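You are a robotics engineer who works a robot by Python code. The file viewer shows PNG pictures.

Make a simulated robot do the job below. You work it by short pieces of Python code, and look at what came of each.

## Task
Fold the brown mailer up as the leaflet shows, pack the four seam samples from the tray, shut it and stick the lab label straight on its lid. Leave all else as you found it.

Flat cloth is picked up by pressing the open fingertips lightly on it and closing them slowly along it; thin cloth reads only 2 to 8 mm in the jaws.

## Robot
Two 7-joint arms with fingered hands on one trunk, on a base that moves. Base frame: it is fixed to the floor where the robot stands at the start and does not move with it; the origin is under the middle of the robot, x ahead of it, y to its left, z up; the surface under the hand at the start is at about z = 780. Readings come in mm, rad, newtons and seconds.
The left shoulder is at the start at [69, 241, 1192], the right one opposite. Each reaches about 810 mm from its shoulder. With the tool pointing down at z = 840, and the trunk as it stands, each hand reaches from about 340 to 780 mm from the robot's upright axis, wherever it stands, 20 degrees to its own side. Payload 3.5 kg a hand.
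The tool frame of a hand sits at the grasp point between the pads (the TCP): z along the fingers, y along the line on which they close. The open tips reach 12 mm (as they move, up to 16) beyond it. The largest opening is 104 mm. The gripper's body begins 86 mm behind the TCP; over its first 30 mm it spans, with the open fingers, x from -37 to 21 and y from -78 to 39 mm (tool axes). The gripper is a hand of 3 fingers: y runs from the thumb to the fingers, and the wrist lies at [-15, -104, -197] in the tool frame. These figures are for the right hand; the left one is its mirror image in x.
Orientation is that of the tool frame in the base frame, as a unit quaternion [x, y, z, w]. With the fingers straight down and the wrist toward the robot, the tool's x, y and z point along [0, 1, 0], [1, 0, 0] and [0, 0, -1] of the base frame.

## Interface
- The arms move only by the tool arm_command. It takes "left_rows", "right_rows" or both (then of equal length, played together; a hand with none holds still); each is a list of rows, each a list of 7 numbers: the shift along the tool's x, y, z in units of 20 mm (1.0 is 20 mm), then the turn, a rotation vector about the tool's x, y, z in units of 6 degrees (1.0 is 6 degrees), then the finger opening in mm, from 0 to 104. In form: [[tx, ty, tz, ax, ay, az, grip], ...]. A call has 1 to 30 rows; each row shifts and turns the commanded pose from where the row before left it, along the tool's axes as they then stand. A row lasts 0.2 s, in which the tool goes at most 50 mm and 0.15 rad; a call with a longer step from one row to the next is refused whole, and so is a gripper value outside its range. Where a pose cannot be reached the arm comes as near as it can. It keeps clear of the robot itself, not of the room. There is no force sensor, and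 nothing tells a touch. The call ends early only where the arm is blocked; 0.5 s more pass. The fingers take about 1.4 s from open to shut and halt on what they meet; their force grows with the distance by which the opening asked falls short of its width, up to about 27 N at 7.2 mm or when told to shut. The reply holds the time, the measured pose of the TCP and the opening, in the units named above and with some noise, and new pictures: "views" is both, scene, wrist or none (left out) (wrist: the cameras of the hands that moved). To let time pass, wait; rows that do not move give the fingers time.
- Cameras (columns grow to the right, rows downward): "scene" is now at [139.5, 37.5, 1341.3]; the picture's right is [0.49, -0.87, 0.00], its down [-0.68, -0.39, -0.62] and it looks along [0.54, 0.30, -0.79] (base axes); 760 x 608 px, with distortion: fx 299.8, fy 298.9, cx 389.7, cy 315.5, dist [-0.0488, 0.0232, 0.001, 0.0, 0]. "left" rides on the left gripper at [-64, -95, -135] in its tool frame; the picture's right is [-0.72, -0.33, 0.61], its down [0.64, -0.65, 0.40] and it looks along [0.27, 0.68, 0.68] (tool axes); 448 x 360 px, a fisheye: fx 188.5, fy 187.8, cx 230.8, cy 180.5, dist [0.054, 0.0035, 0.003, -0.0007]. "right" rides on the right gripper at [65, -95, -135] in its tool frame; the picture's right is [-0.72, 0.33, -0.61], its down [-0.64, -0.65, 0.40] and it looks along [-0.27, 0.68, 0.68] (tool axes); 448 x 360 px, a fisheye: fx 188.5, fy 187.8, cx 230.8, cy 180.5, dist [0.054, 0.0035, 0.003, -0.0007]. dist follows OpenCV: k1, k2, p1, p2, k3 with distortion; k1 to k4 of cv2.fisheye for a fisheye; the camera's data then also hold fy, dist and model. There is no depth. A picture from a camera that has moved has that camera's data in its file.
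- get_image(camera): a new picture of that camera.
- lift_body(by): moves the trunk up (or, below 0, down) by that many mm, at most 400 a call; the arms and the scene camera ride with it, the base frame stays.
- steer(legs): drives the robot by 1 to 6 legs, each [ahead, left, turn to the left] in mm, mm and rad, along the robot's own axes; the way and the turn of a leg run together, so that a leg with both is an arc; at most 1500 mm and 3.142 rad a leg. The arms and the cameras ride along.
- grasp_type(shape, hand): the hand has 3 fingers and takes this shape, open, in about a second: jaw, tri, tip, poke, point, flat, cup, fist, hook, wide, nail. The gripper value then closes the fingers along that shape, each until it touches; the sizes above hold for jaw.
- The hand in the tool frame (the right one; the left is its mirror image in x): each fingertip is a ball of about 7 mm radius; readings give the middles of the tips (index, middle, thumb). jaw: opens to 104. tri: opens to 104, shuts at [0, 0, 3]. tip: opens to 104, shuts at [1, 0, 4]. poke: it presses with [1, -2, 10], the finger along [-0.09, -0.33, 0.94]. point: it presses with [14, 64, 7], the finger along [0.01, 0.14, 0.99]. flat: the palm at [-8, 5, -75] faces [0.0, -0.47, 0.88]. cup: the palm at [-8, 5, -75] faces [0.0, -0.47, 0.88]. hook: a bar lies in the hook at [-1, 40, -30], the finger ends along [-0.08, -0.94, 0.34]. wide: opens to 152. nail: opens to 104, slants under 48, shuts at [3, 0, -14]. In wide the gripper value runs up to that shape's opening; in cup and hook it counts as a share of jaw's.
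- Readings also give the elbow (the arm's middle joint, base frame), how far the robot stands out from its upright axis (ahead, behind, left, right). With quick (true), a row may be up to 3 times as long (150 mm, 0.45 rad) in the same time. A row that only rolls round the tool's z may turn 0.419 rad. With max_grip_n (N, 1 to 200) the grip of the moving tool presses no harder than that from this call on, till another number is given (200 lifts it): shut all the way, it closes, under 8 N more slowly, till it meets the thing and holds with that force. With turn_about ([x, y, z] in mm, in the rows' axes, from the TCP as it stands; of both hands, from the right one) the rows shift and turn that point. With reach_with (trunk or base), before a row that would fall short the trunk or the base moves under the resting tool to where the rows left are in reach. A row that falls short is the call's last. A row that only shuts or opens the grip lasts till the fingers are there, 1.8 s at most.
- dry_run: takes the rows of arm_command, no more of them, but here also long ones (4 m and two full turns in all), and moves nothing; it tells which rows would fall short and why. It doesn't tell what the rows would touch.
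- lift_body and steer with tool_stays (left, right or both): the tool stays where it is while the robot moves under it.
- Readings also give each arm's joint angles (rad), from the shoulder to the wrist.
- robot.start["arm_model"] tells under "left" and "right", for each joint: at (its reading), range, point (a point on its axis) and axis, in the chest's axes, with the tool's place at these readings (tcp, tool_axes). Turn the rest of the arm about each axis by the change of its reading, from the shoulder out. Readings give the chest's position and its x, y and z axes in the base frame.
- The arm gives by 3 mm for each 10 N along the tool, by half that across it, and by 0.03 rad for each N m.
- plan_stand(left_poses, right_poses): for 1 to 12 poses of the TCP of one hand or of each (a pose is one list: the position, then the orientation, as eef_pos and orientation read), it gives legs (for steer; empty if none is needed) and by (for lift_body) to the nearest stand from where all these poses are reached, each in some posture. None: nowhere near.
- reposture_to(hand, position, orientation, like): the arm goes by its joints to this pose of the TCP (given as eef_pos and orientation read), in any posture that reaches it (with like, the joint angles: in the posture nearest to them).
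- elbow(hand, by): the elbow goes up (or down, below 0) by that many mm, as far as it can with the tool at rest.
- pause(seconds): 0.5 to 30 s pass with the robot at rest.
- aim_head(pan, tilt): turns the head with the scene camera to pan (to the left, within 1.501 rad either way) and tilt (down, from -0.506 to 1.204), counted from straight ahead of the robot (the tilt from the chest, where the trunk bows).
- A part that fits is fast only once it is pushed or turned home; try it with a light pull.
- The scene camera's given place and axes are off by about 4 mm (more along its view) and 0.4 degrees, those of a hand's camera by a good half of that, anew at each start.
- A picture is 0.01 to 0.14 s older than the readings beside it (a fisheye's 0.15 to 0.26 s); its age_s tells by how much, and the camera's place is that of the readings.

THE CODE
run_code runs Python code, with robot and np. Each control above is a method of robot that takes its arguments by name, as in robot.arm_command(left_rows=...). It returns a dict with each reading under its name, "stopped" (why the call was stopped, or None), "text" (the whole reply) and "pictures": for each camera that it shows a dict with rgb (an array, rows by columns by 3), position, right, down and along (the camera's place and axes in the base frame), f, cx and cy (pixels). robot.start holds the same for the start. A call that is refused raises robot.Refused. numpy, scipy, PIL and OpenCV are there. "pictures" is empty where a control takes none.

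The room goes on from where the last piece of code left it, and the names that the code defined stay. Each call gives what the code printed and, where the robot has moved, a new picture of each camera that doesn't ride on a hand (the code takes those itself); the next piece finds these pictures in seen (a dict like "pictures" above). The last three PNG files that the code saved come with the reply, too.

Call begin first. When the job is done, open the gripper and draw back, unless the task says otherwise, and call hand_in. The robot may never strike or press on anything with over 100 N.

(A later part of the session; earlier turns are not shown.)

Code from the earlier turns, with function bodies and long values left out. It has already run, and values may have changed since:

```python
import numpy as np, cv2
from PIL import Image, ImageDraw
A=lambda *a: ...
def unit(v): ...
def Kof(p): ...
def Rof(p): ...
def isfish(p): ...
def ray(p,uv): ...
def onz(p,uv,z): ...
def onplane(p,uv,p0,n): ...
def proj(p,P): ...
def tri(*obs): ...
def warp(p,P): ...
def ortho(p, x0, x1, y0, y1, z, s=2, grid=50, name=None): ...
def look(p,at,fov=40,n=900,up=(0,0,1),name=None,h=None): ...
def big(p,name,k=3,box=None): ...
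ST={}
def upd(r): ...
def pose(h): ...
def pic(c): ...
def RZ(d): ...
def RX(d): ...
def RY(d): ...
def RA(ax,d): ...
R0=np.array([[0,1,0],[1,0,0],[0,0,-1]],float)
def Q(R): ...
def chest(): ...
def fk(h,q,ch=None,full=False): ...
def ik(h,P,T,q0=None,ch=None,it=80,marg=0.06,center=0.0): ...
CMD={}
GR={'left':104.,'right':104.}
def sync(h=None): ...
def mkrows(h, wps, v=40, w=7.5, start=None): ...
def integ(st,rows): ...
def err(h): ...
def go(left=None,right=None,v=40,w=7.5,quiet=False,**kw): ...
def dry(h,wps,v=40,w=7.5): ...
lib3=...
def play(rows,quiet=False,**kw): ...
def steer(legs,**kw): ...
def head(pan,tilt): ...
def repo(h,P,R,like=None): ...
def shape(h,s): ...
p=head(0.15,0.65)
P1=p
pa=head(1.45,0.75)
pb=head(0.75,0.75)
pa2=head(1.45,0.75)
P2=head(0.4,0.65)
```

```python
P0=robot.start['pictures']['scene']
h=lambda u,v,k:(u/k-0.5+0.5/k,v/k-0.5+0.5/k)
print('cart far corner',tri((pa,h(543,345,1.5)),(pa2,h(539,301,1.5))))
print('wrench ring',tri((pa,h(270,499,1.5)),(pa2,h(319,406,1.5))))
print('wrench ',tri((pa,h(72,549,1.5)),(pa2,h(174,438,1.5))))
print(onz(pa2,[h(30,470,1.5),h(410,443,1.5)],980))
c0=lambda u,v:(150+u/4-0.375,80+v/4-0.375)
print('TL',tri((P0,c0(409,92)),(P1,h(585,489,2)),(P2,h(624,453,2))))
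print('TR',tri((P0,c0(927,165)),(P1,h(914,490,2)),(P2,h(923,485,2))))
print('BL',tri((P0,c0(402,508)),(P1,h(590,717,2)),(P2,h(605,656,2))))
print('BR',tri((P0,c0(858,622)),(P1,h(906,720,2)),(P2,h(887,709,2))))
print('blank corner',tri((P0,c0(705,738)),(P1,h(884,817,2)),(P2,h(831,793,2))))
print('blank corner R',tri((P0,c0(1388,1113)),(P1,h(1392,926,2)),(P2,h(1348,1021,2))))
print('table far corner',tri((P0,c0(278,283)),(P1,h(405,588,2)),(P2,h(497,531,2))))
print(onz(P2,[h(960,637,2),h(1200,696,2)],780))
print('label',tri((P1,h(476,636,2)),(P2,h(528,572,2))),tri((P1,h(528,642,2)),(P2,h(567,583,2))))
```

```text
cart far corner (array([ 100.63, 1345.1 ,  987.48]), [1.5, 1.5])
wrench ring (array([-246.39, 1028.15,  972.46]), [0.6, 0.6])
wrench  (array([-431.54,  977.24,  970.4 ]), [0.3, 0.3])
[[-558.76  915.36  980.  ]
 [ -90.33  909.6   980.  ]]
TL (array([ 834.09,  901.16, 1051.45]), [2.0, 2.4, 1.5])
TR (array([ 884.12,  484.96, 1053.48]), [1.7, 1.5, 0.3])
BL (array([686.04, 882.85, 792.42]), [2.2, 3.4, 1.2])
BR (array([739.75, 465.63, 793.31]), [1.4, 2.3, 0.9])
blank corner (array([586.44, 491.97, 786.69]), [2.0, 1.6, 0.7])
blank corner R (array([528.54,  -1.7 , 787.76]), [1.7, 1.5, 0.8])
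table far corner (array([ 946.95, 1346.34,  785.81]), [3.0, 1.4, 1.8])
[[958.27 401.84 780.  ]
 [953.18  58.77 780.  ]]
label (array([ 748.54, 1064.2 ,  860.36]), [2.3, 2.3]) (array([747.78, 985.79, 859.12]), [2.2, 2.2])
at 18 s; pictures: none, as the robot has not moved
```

```python
LB=A(686,883,790); RB=A(740,466,790); LT=A(834,901,1052)
ex=unit(RB-LB); ey=unit(LT-LB); nn=np.cross(ex,ey); print(nn)
def leaf(p,u0,u1,v0,v1,s=4,name=None):
    U,V=np.meshgrid(np.arange(u0,u1,1/s),np.arange(v1,v0,-1/s))
    im=warp(p,LB+U[...,None]*ex+V[...,None]*ey)
    if name: Image.fromarray(im).save(name)
    return im
go(left=[([450,760,1000],R0,20)])
T=RZ(15)@RY(-5)@R0
tgt=LB+ex*130+ey*190
cam=tgt+nn*215
P=cam-T@A(-64,-95,-135); print(P,(P-LB)@nn)
print(dry('left',(P,T,20)))
```

```text
[-0.86 -0.11  0.49]
left [ 450.4  759.1 1000.2] err [ 0.4 -0.9  0.2] [ 0.16  0.16 -0.16] g 47.3
[696.88 830.78 935.26] 68.29435245431046
every row is in reach
left fingertips at the last pose, as now bent (base frame): [[724.0, 832.0, 933.0], [719.0, 848.0, 933.0], [672.0, 824.0, 929.0]]
at 20 s; pictures: scene
```

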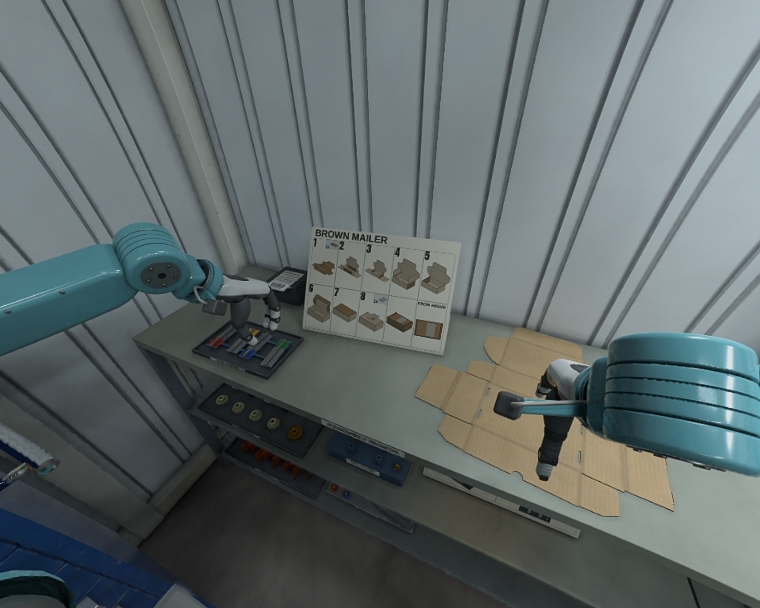

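```python
go(left=[(None,None,10)])
P=P+ex*(-10)+A(0,0,10)
go(left=(P,T,10))
robot.pause(seconds=0.5)
l1=pic('left'); big(l1,'a.png',2)
leaf(l1,0,420,0,310,4,'b.png')
```

```text
left [ 450.7  759.  1000.1] err [ 0.7 -1.   0.1] [0. 0. 0.] g 9.5
left [697.8 838.8 943. ] err [ 2.21 -1.9  -2.26] [ 0.01 -0.07 -0.12] g 10.1
at 24 s; pictures: scene, a.png, b.png
```

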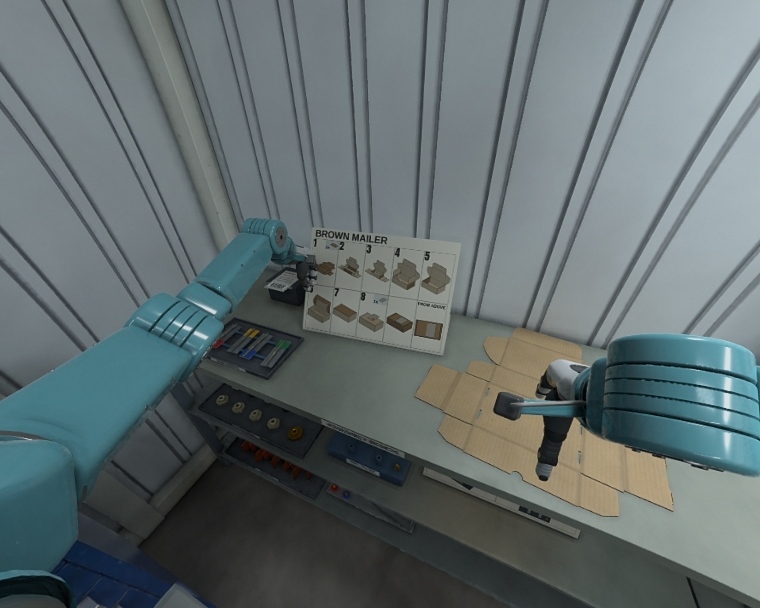

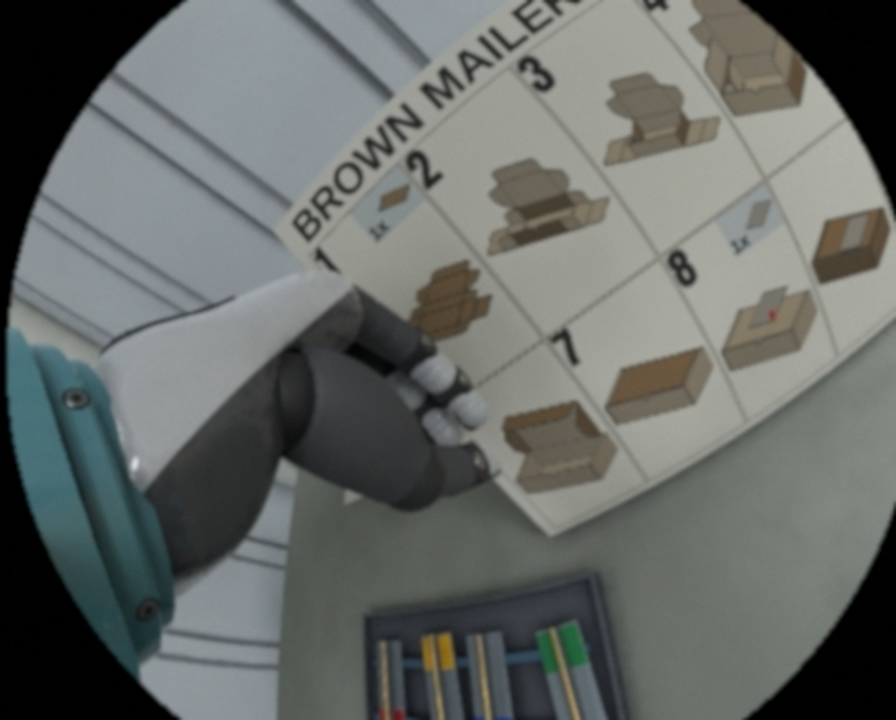

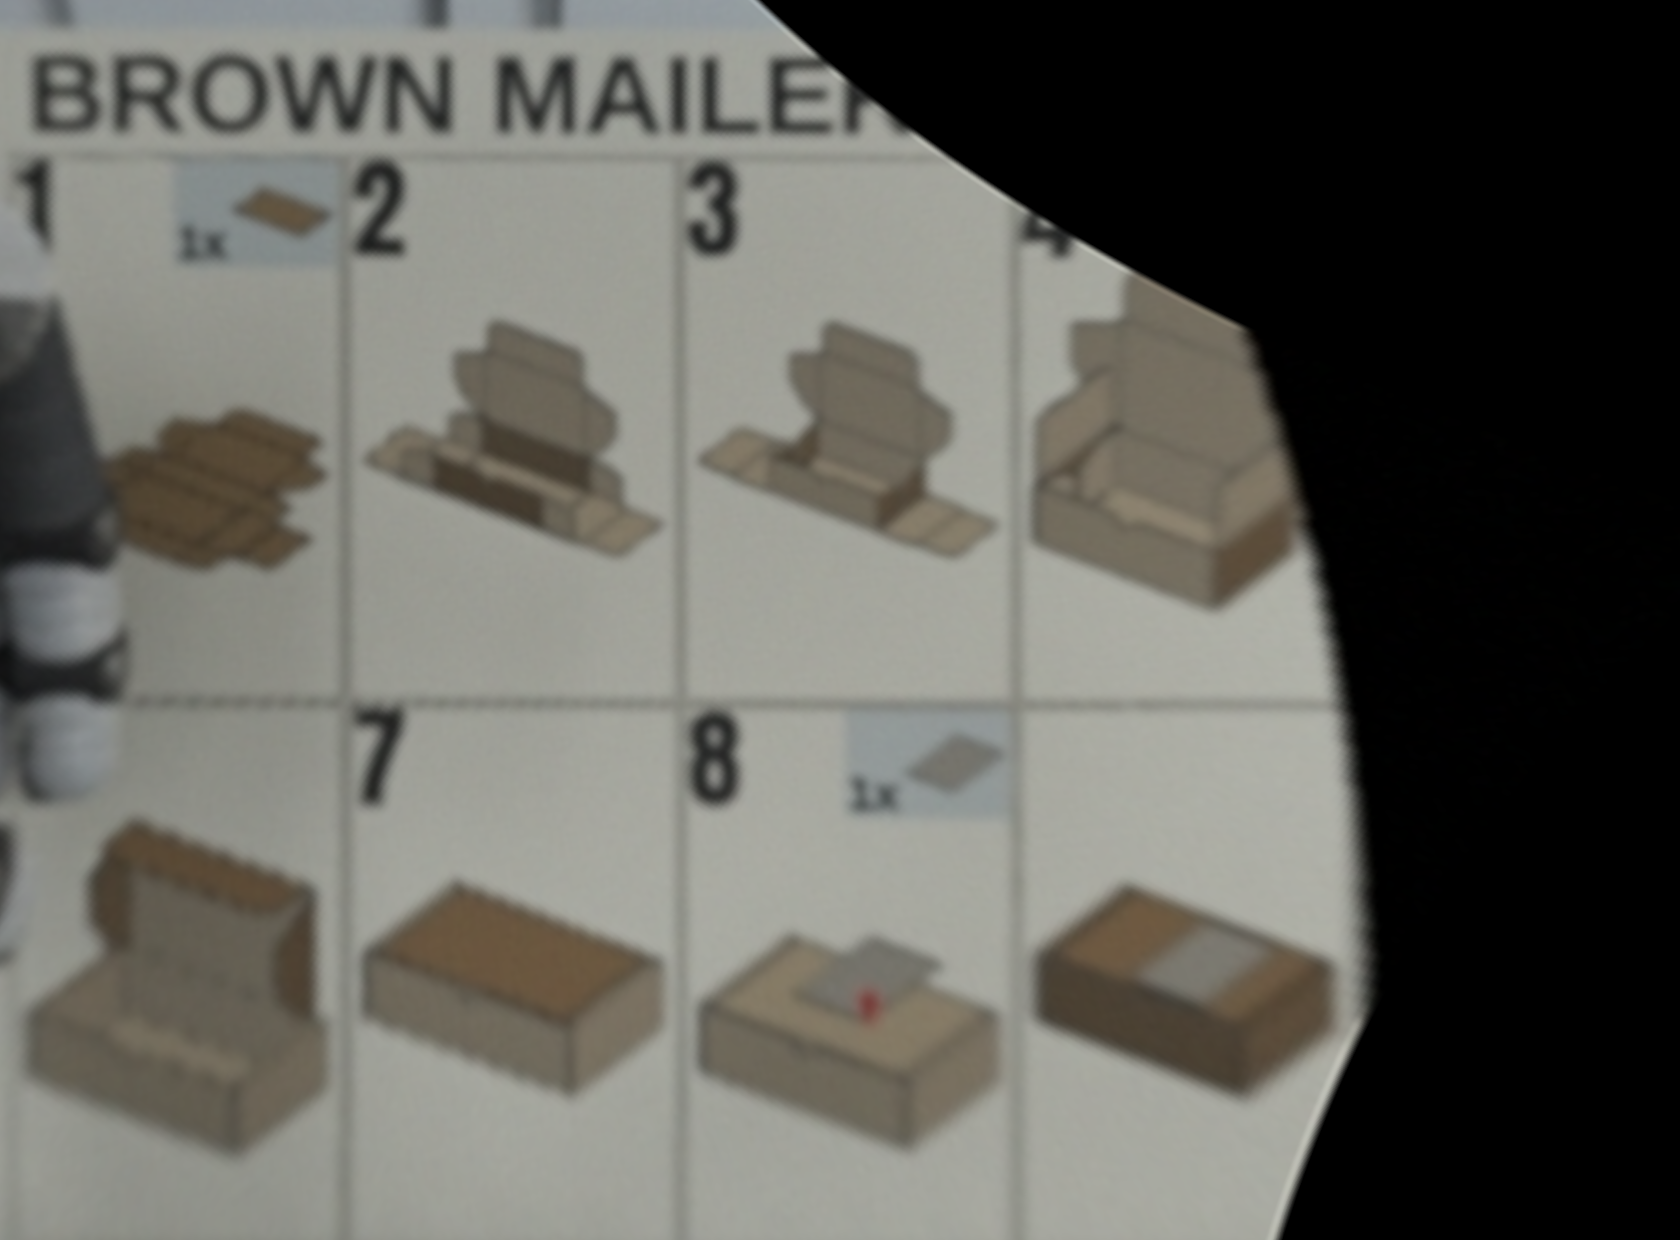

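```python
go(left=(P+ex*180+nn*8,T,10))
robot.pause(seconds=0.5)
l2=pic('left')
leaf(l2,160,425,-20,290,5,'b.png')
```

```text
left [713.6 662.5 949. ] err [ 1.79  1.2  -0.22] [ 0.   -0.07  0.04] g 10.1
at 26 s; pictures: scene, b.png
```

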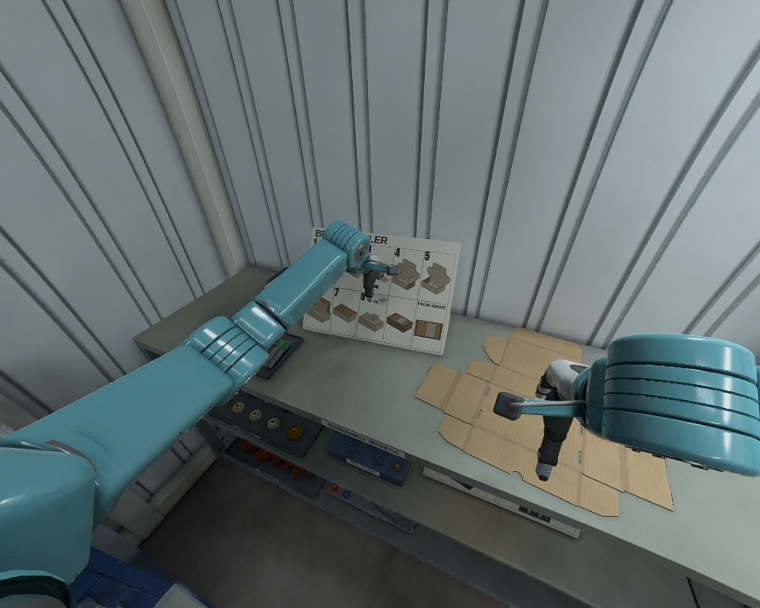

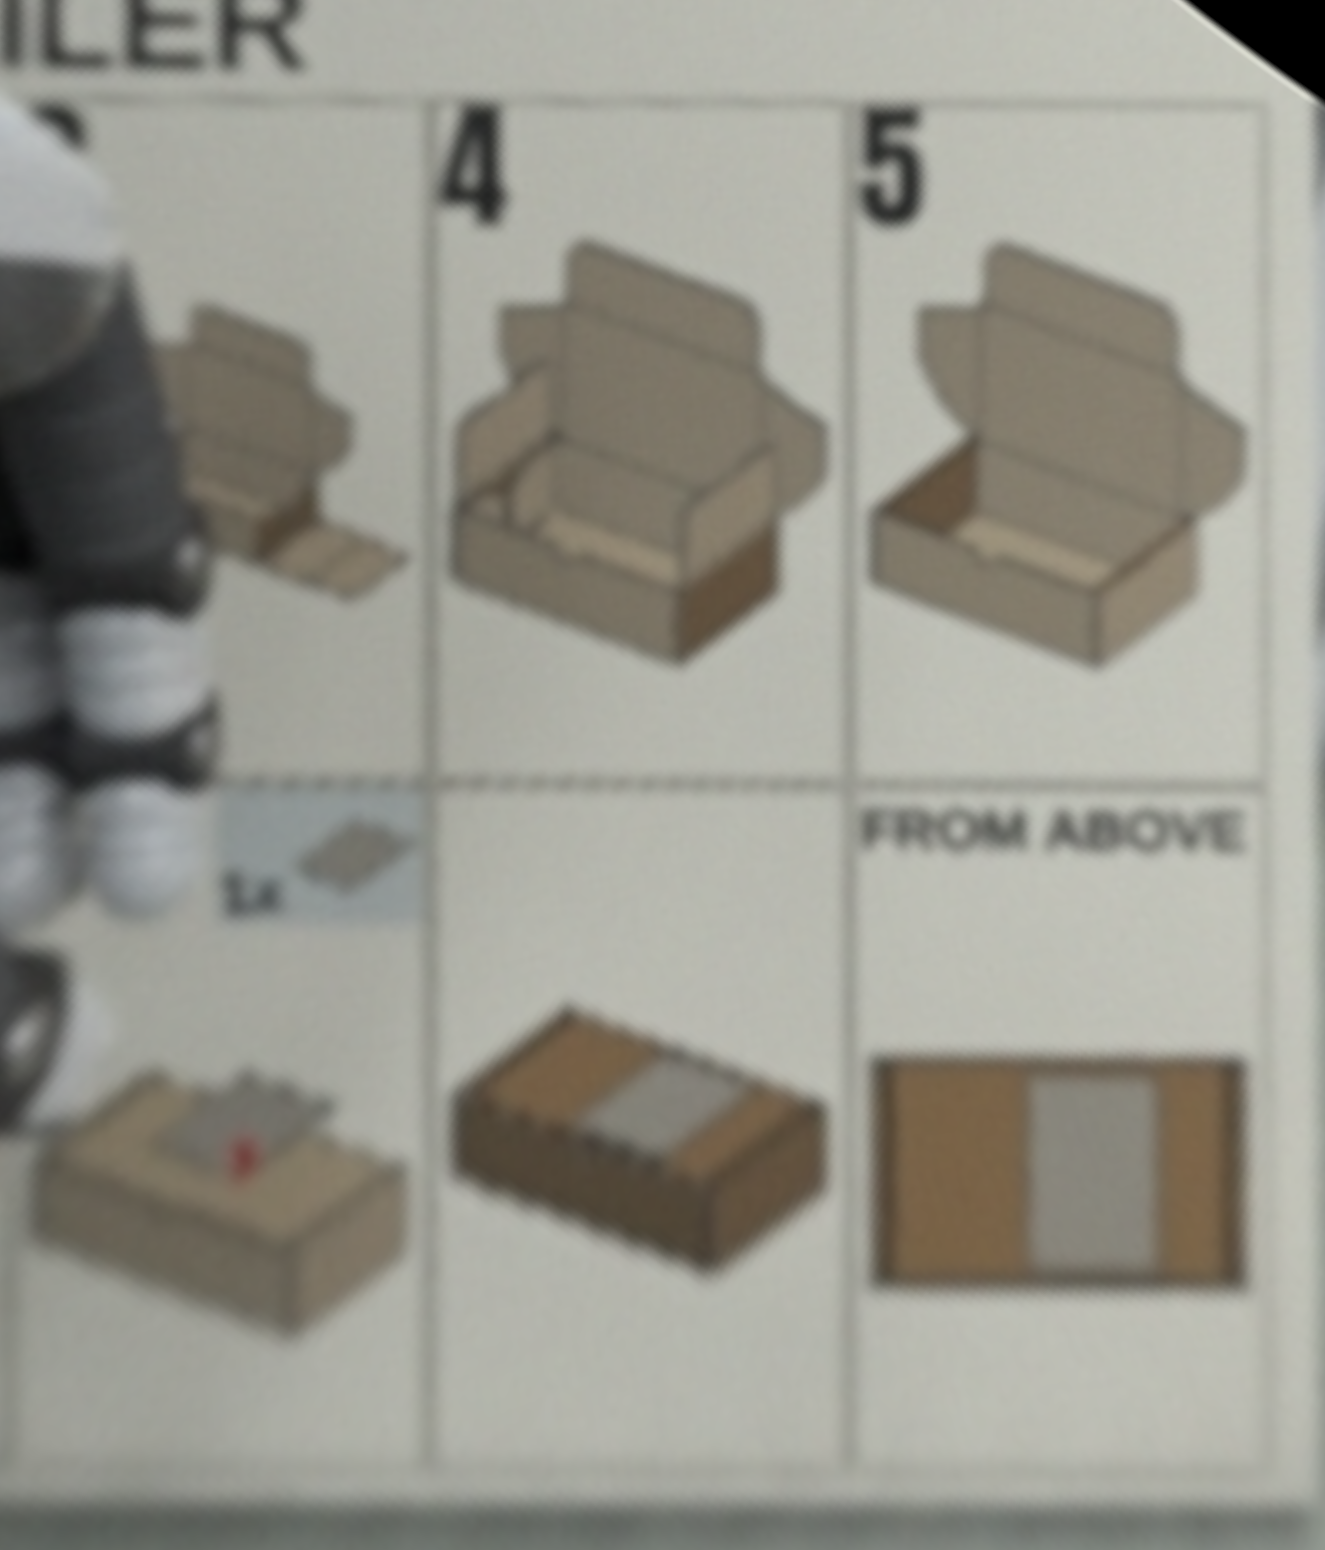

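```python
import time
go(left=[([600,680,1000],R0,10),([560,950,960],RZ(40)@R0,10)])
robot.pause(seconds=0.5)
l3=pic('left'); big(l3,'a.png',2)
```

```text
left [559.8 950.1 959.5] err [-0.2  0.1 -0.5] [ 0.1  -0.05 -0.05] g 10.1
at 30 s; pictures: scene, a.png
```

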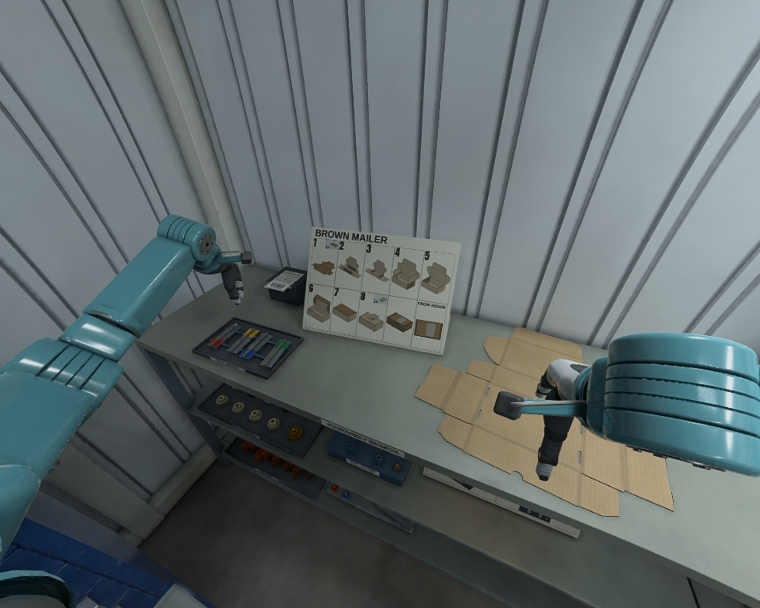

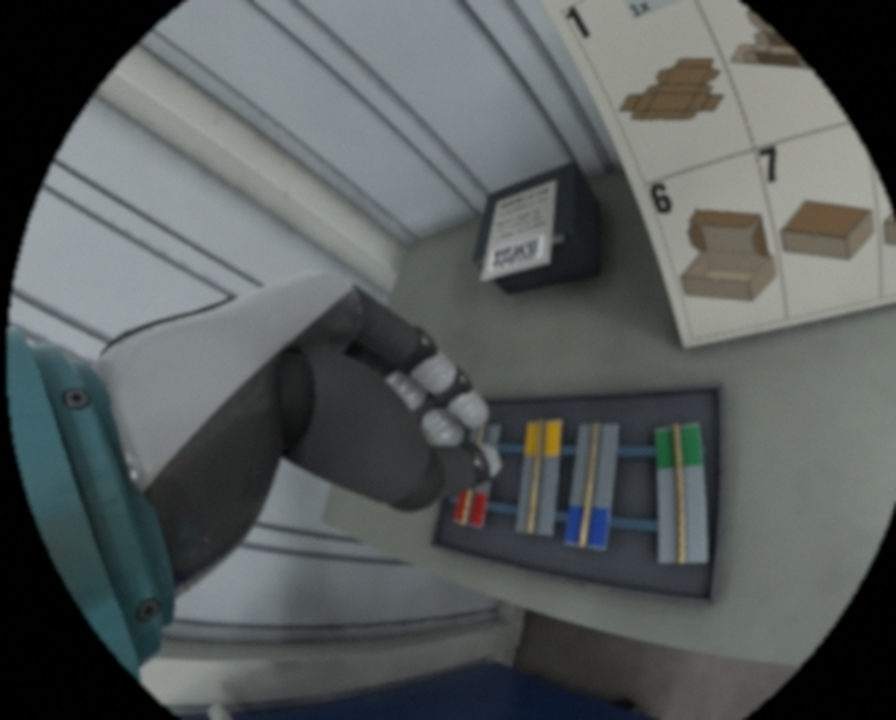

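```python
go(left=[([470,750,980],R0,10)],right=[([450,130,1000],R0,10)])
steer([[60,-100,0]])
S1=head(0,0.95)
ortho(S1,440,970,-30,540,785,2.5,50,'a.png')
print(ST['left_joint angles'],ST['right_joint angles'],ST['chest position'],ST['stands out'])
```

```text
left [470.8 749.6 977.1] err [ 0.8 -0.4 -2.9] [-0.08 -0.08 -0.4 ] g 10.1
right [ 451.5  130.4 1000.4] err [1.5 0.4 0.4] [ 0.    0.   -0.16] g 14.6
steer None [59.8, 242.6, -0.004]
[0.323, 1.236, -0.028, 2.053, 1.054, -1.29, 0.483] [1.58, 1.03, -1.403, 2.344, -2.199, 1.485, -1.834] [108.7, 242.2, 1195.5] [522.0, 240.0, 598.0, 549.0]
at 34 s; pictures: scene, a.png
```

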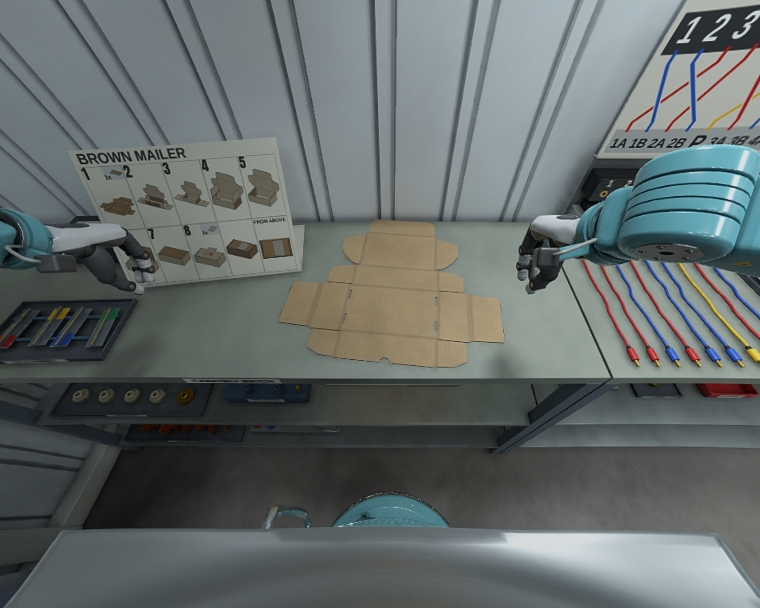

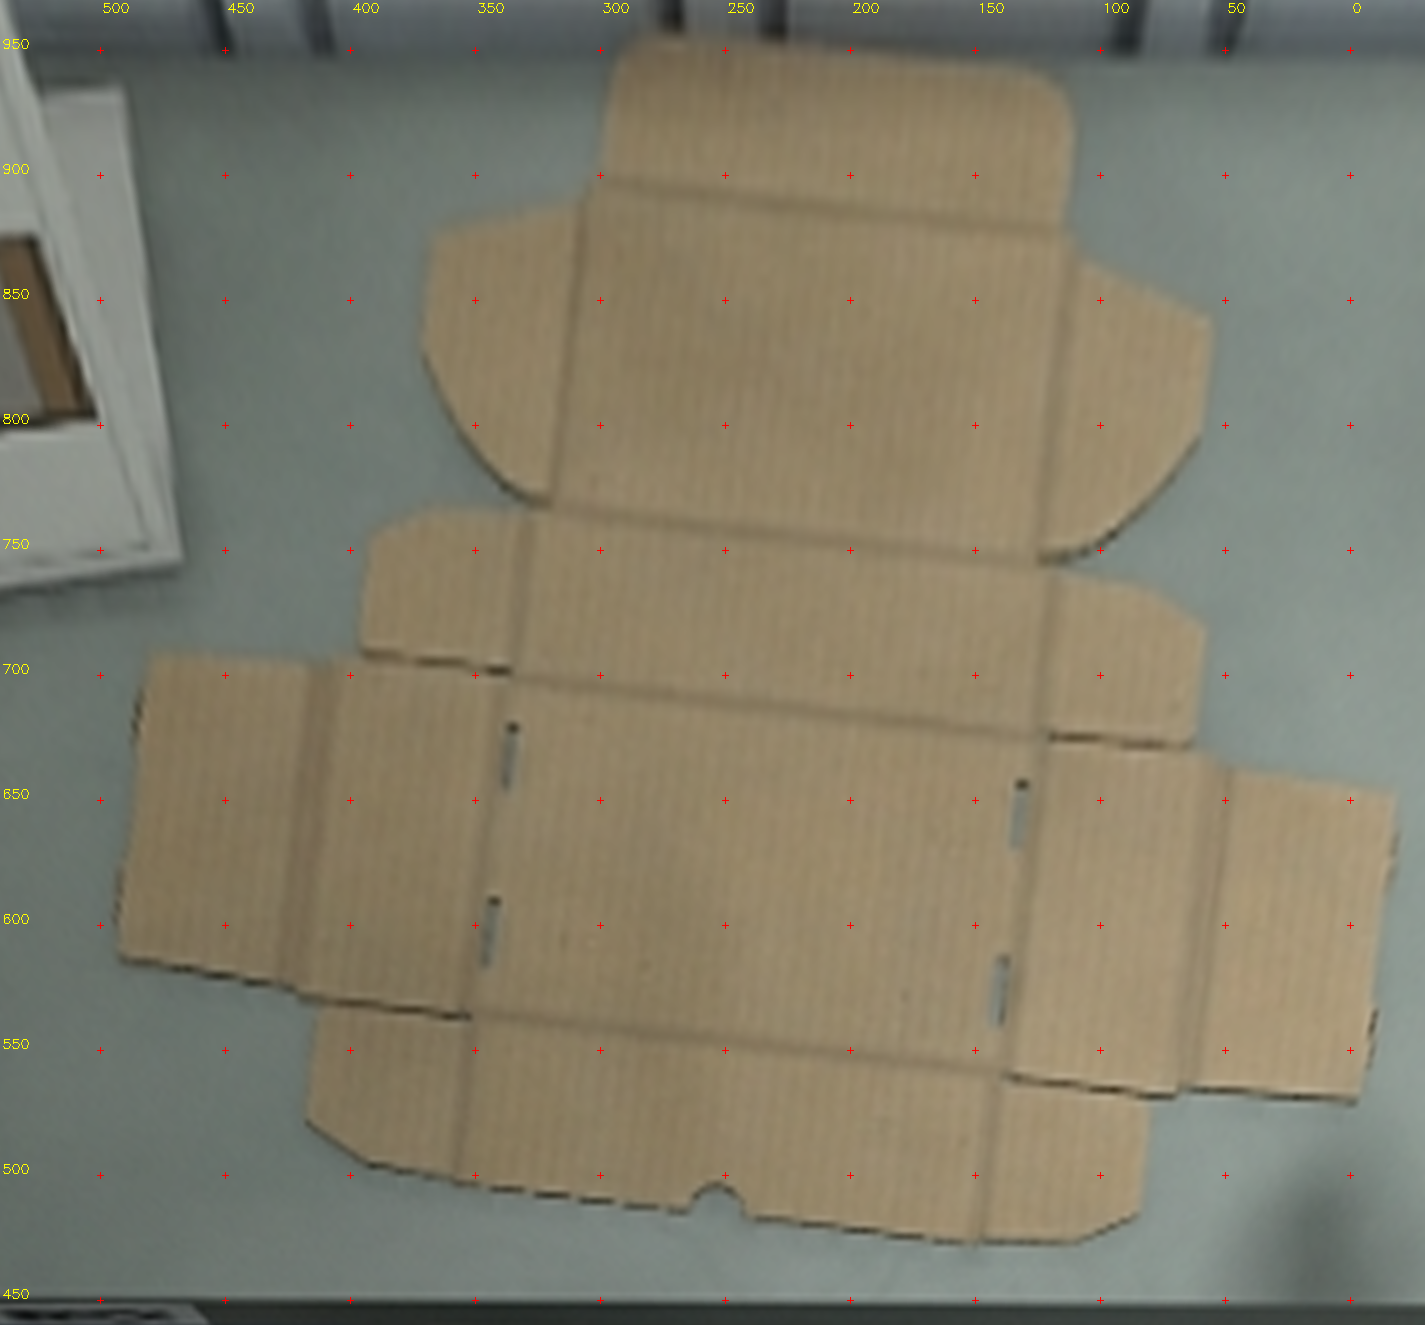

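```python
ql=A(ST['left_joint angles'])
import itertools
ch=(A(0,0,0),np.eye(3))
Pl,Tl=fk('left',ql,ch); M=np.diag([1,-1,1.]); 
for sg in itertools.product([1,-1],repeat=4):
    q=ql*A(1,1,sg[0],1,sg[1],sg[2],sg[3]); Pr,Tr=fk('right',q,ch)
    e=np.linalg.norm(M@Pr-Pl); e2=np.linalg.norm(M@Tr@np.diag([-1,1,1])-Tl)
    if e<60: print(sg,e,e2)
for hh in ['left','right']:
    print(fk(hh,ST[hh+'_joint angles'],None,True)[2])
```

```text
(1, 1, 1, 1) 0.1462973869202929 0.00030643217362809837
(1, 1, 1, -1) 35.62895852102876 1.3138805258675268
(-1, 1, 1, 1) 23.325401439739625 0.07902508835933557
(-1, 1, 1, -1) 48.718648299582746 1.2950974868254426
[[ 128.98  415.65 1192.79]
 [ 129.16  482.65 1192.79]
 [ 134.91  568.06 1163.58]
 [ 176.72  767.07 1099.98]
 [ 266.73  751.04 1119.84]
 [ 426.76  666.1  1174.98]
 [ 459.83  665.86 1131.02]]
[[ 128.05   68.65 1192.79]
 [ 127.86    1.65 1192.79]
 [ 173.83  -76.11 1186.94]
 [ 305.87 -242.83 1174.81]
 [ 356.84 -164.74 1182.44]
 [ 406.33   17.27 1199.  ]
 [ 439.35   17.18 1155.09]]
at 34 s; pictures: none, as the robot has not moved
```

```python
repo('right',(500,-130,1000),R0,like=ql)
TL_=RZ(-35)@RY(-25)@R0; TR_=RZ(35)@RY(-25)@R0
print(dry('left',([560,520,850],TL_)));print(dry('right',([540,-30,850],TR_)))
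```

```text
right None [ 499.3 -130.7 1000.2] err [-0.7 -0.7  0.2] [ 0.08 -0.08 -0.16] [ 0.31  1.29  0.    2.23  1.06 -1.36  0.65]
every row is in reach
left fingertips at the last pose, as now bent (base frame): [[567.0, 508.0, 852.0], [576.0, 522.0, 852.0], [551.0, 527.0, 843.0]]
every row is in reach
right fingertips at the last pose, as now bent (base frame): [[546.0, -19.0, 851.0], [557.0, -32.0, 851.0], [531.0, -36.0, 842.0]]
at 39 s; pictures: scene
```

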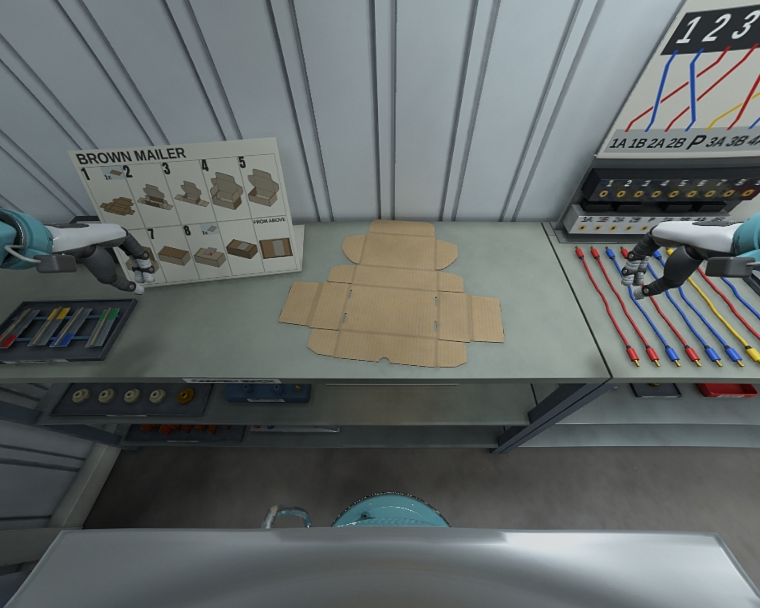

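```python
TL_=RZ(-20)@RY(-30)@R0; TR_=RZ(20)@RY(-30)@R0
go(left=([570,520,835],TL_),right=([540,-30,835],TR_))
robot.pause(seconds=0.5)
l4=pic('left'); r4=pic('right'); print(l4['position'],r4['position'])
look(l4,[650,280,780],100,1400,name='a.png',h=700); look(r4,[650,200,780],100,1400,name='b.png',h=700)
```

```text
left [569.8 521.  838.5] err [-0.2  1.   3.5] [0.1  0.03 0.13] g 10.1
right [539.5 -29.8 835.1] err [-0.5  0.2  0.1] [-0.04  0.18  0.16] g 10.5
[406.  511.2 907.4] [377.2 -20.8 905.6]
at 41 s; pictures: scene, a.png, b.png
```

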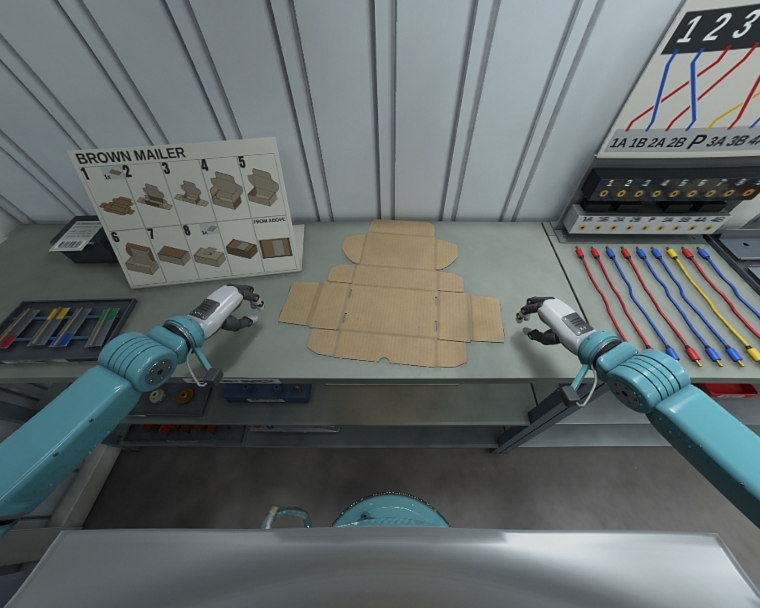

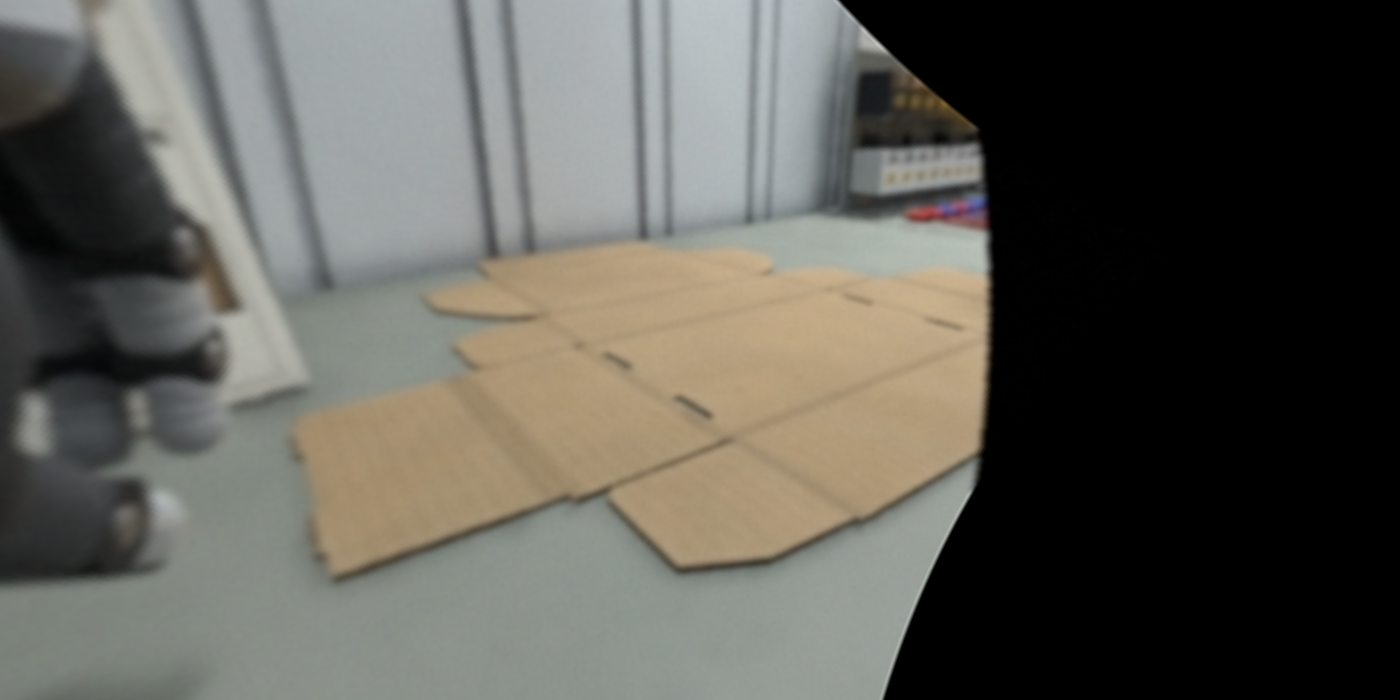

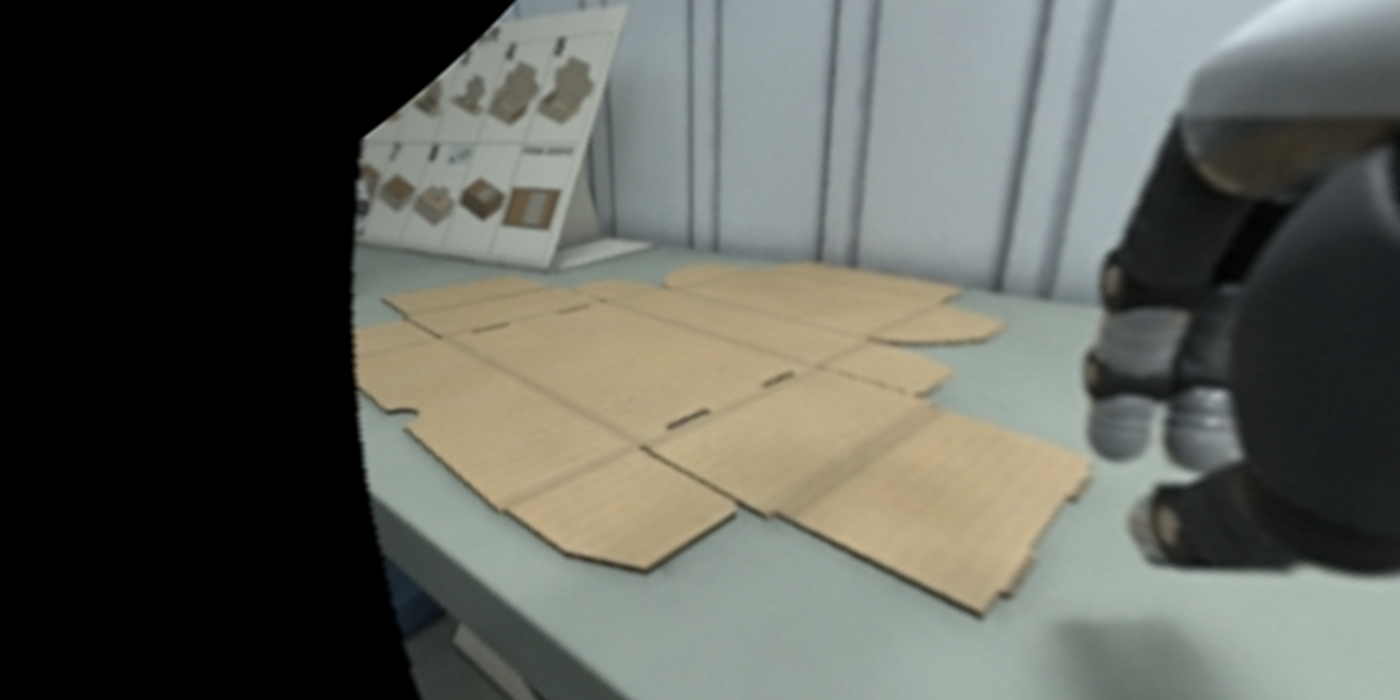

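```python
vl=look(l4,[650,280,780],100,1400,h=700); vr=look(r4,[650,200,780],100,1400,h=700)
def so(c,r): return (S1,proj(S1,[970-r/2.5,540-c/2.5,785])[0])
pts={'Rin f':[so(1357,1101),(vr,(982,611))],'Rin b':[so(1397,793),(vr,(1091,462))],'RFear':[so(1139,1215),(vr,(648,567))],'RFear b':[so(1149,1100),(vr,(737,511))],
'RFear c':[so(1075,1241),(vr,(568,550))],'FWr':[so(980,1242),(vr,(503,510))],'base fr':[so(1003,1075),(vr,(641,447))],'base br':[so(1047,738),(vr,(820,367))],
'Rwing':[so(1213,320),(vr,(1004,325))],'RBear':[so(1206,630),(vr,(953,372))],'Lin f':[so(120,959),(vl,(333,576)),(vr,(384,299))],'Lin b':[so(150,655),(vl,(297,415))],
'LFear':[so(306,1121),(vl,(681,567))],'Lwing':[so(433,235),(vl,(421,297))],'base fl':[so(472,1015),(vl,(733,438)),(vr,(441,337))],
'slot RF':[so(1002,991),(vr,(688,420)),(vl,(945,324))],'slot LF':[so(490,933),(vr,(490,328)),(vl,(693,408))],'slot LB':[so(510,758),(vr,(574,309)),(vl,(618,360))],'slot RB':[so(1019,814),(vr,(778,380)),(vl,(858,299))],
'tuck R':[so(1070,100),(vr,(962,289))],'tuck L':[so(622,55),(vl,(479,267))],'lid br':[so(1040,555),(vr,(868,339))],'lid bl':[so(550,505),(vl,(540,317))]}
for k,v in pts.items(): print(k,*tri(*v))
```

```text
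Rin f [528.57  -1.65 783.32] [2.2, 2.2]
Rin b [652.91 -15.97 779.96] [5.1, 5.1]
RFear [483.51  84.33 782.4 ] [1.7, 1.7]
RFear b [528.74  81.14 780.84] [3.5, 3.5]
RFear c [473.1  109.88 782.4 ] [1.6, 1.6]
FWr [473.8  147.59 780.44] [1.5, 1.5]
base fr [538.47 139.63 782.06] [3.0, 3.0]
base br [672.37 123.66 782.88] [4.0, 4.0]
Rwing [839.1   59.99 781.81] [6.6, 6.6]
RBear [716.38  60.77 781.95] [4.6, 4.6]
Lin f [587.64 494.29 778.99] [2.4, 0.3, 2.4]
Lin b [708.03 479.77 784.52] [0.5, 0.5]
LFear [518.27 416.64 783.37] [3.8, 3.8]
Lwing [874.85 366.   785.04] [1.0, 1.0]
base fl [559.93 349.46 783.16] [4.7, 2.7, 2.5]
slot RF [566.69 138.56 785.43] [5.7, 3.0, 3.4]
slot LF [592.67 342.37 783.08] [4.7, 2.9, 2.6]
slot LB [662.29 334.62 784.09] [4.2, 3.9, 2.0]
slot RB [636.72 132.21 785.88] [5.6, 4.4, 2.8]
tuck R [926.84 116.27 782.82] [5.4, 5.4]
tuck L [943.8  289.62 786.17] [2.1, 2.1]
lid br [747.96 126.57 780.01] [4.7, 4.7]
lid bl [771.26 320.59 782.03] [0.2, 0.2]
at 41 s; pictures: none, as the robot has not moved
```

```python
CAL=[('left',l4),('right',r4),('scene',S1)]
def mir(P,T,y0=240): return A(P[0],2*y0-P[1],P[2]), M@T@np.diag([-1,1,1.])
views=[((620,380,860),RZ(10)@R0),((600,400,900),RZ(-40)@RY(10)@R0),((720,370,860),RZ(-10)@RY(15)@R0),((640,330,850),RZ(-70)@R0),((560,380,880),RZ(35)@RY(-15)@R0),((700,330,900),RZ(-20)@RX(-25)@R0)]
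for hh in ['left','right']:
    home=(A(520,560,930),R0) if hh=='left' else mir((520,560,930),R0)
    oth='right' if hh=='left' else 'left'
    if hh=='left': go(right=mir((520,560,930),R0),left=home)
    for P,T in views:
        if hh=='right': P,T=mir(P,T)
        t=dry(hh,(P,T))
        if 'every row' not in t: print(t); continue
        go(**{hh:(P,T)}); robot.pause(seconds=0.6); CAL.append((hh,pic(hh)))
    go(**{hh:home})
for pt in [(0.4,0.8),(-0.4,1.1),(0,0.95)]:
    head(*pt); robot.pause(seconds=0.5); CAL.append(('scene',pic('scene')))
ims=[ortho(p,440,970,-30,540,783,0.75,0) for c,p in CAL]
while len(ims)%4: ims.append(ims[0]*0)
Image.fromarray(np.vstack([np.hstack(ims[i:i+4]) for i in range(0,len(ims),4)])).save('a.png')
```

```text
left [521.6 560.1 929.9] err [ 1.6  0.1 -0.1] [-0.   -0.    0.08] g 10.1
right [517.9 -81.1 929.5] err [-2.1 -1.1 -0.5] [ 0.    0.   -0.16] g 10.5
left [619.1 380.6 862. ] err [-0.9  0.6  2. ] [ 0.01 -0.16 -0.02] g 10.1
left [599.3 400.5 898.7] err [-0.7  0.5 -1.3] [-0.06  0.12  0.  ] g 10.1
left [717.5 371.3 860.6] err [-2.5  1.3  0.6] [0.01 0.18 0.01] g 10.1
left [639.6 330.  851.4] err [-0.4 -0.   1.4] [-0.25  0.07  0.17] g 10.1
left [559.7 382.  880.2] err [-0.3  2.   0.2] [0.05 0.09 0.38] g 10.1
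left [698.6 330.8 900.2] err [-1.4  0.8  0.2] [ 0.13  0.04 -0.03] g 10.1
left [521.8 561.2 928.9] err [ 1.8  1.2 -1.1] [ 0.08 -0.24  0.  ] g 10.1
right [619.4 102.  861. ] err [-0.6  2.   1. ] [-0.26 -0.22 -0.14] g 10.5
right [599.4  80.6 900.4] err [-0.6  0.6  0.4] [0.21 0.18 0.09] g 10.5
right [717.4 110.8 859.4] err [-2.6  0.8 -0.6] [ 0.28  0.53 -0.06] g 10.5
right [641.8 148.9 848.6] err [ 1.8 -1.1 -1.4] [ 0.3  -0.29 -0.04] g 10.5
right [559.1  99.9 879.5] err [-0.9 -0.1 -0.5] [ 0.13 -0.04 -0.1 ] g 10.5
right [700.5 148.9 899.3] err [ 0.5 -1.1 -0.7] [0.2  0.19 0.4 ] g 10.5
right [522.5 -79.4 930.4] err [2.5 0.6 0.4] [-0.08 -0.08  0.32] g 10.5
at 85 s; pictures: scene, a.png
```

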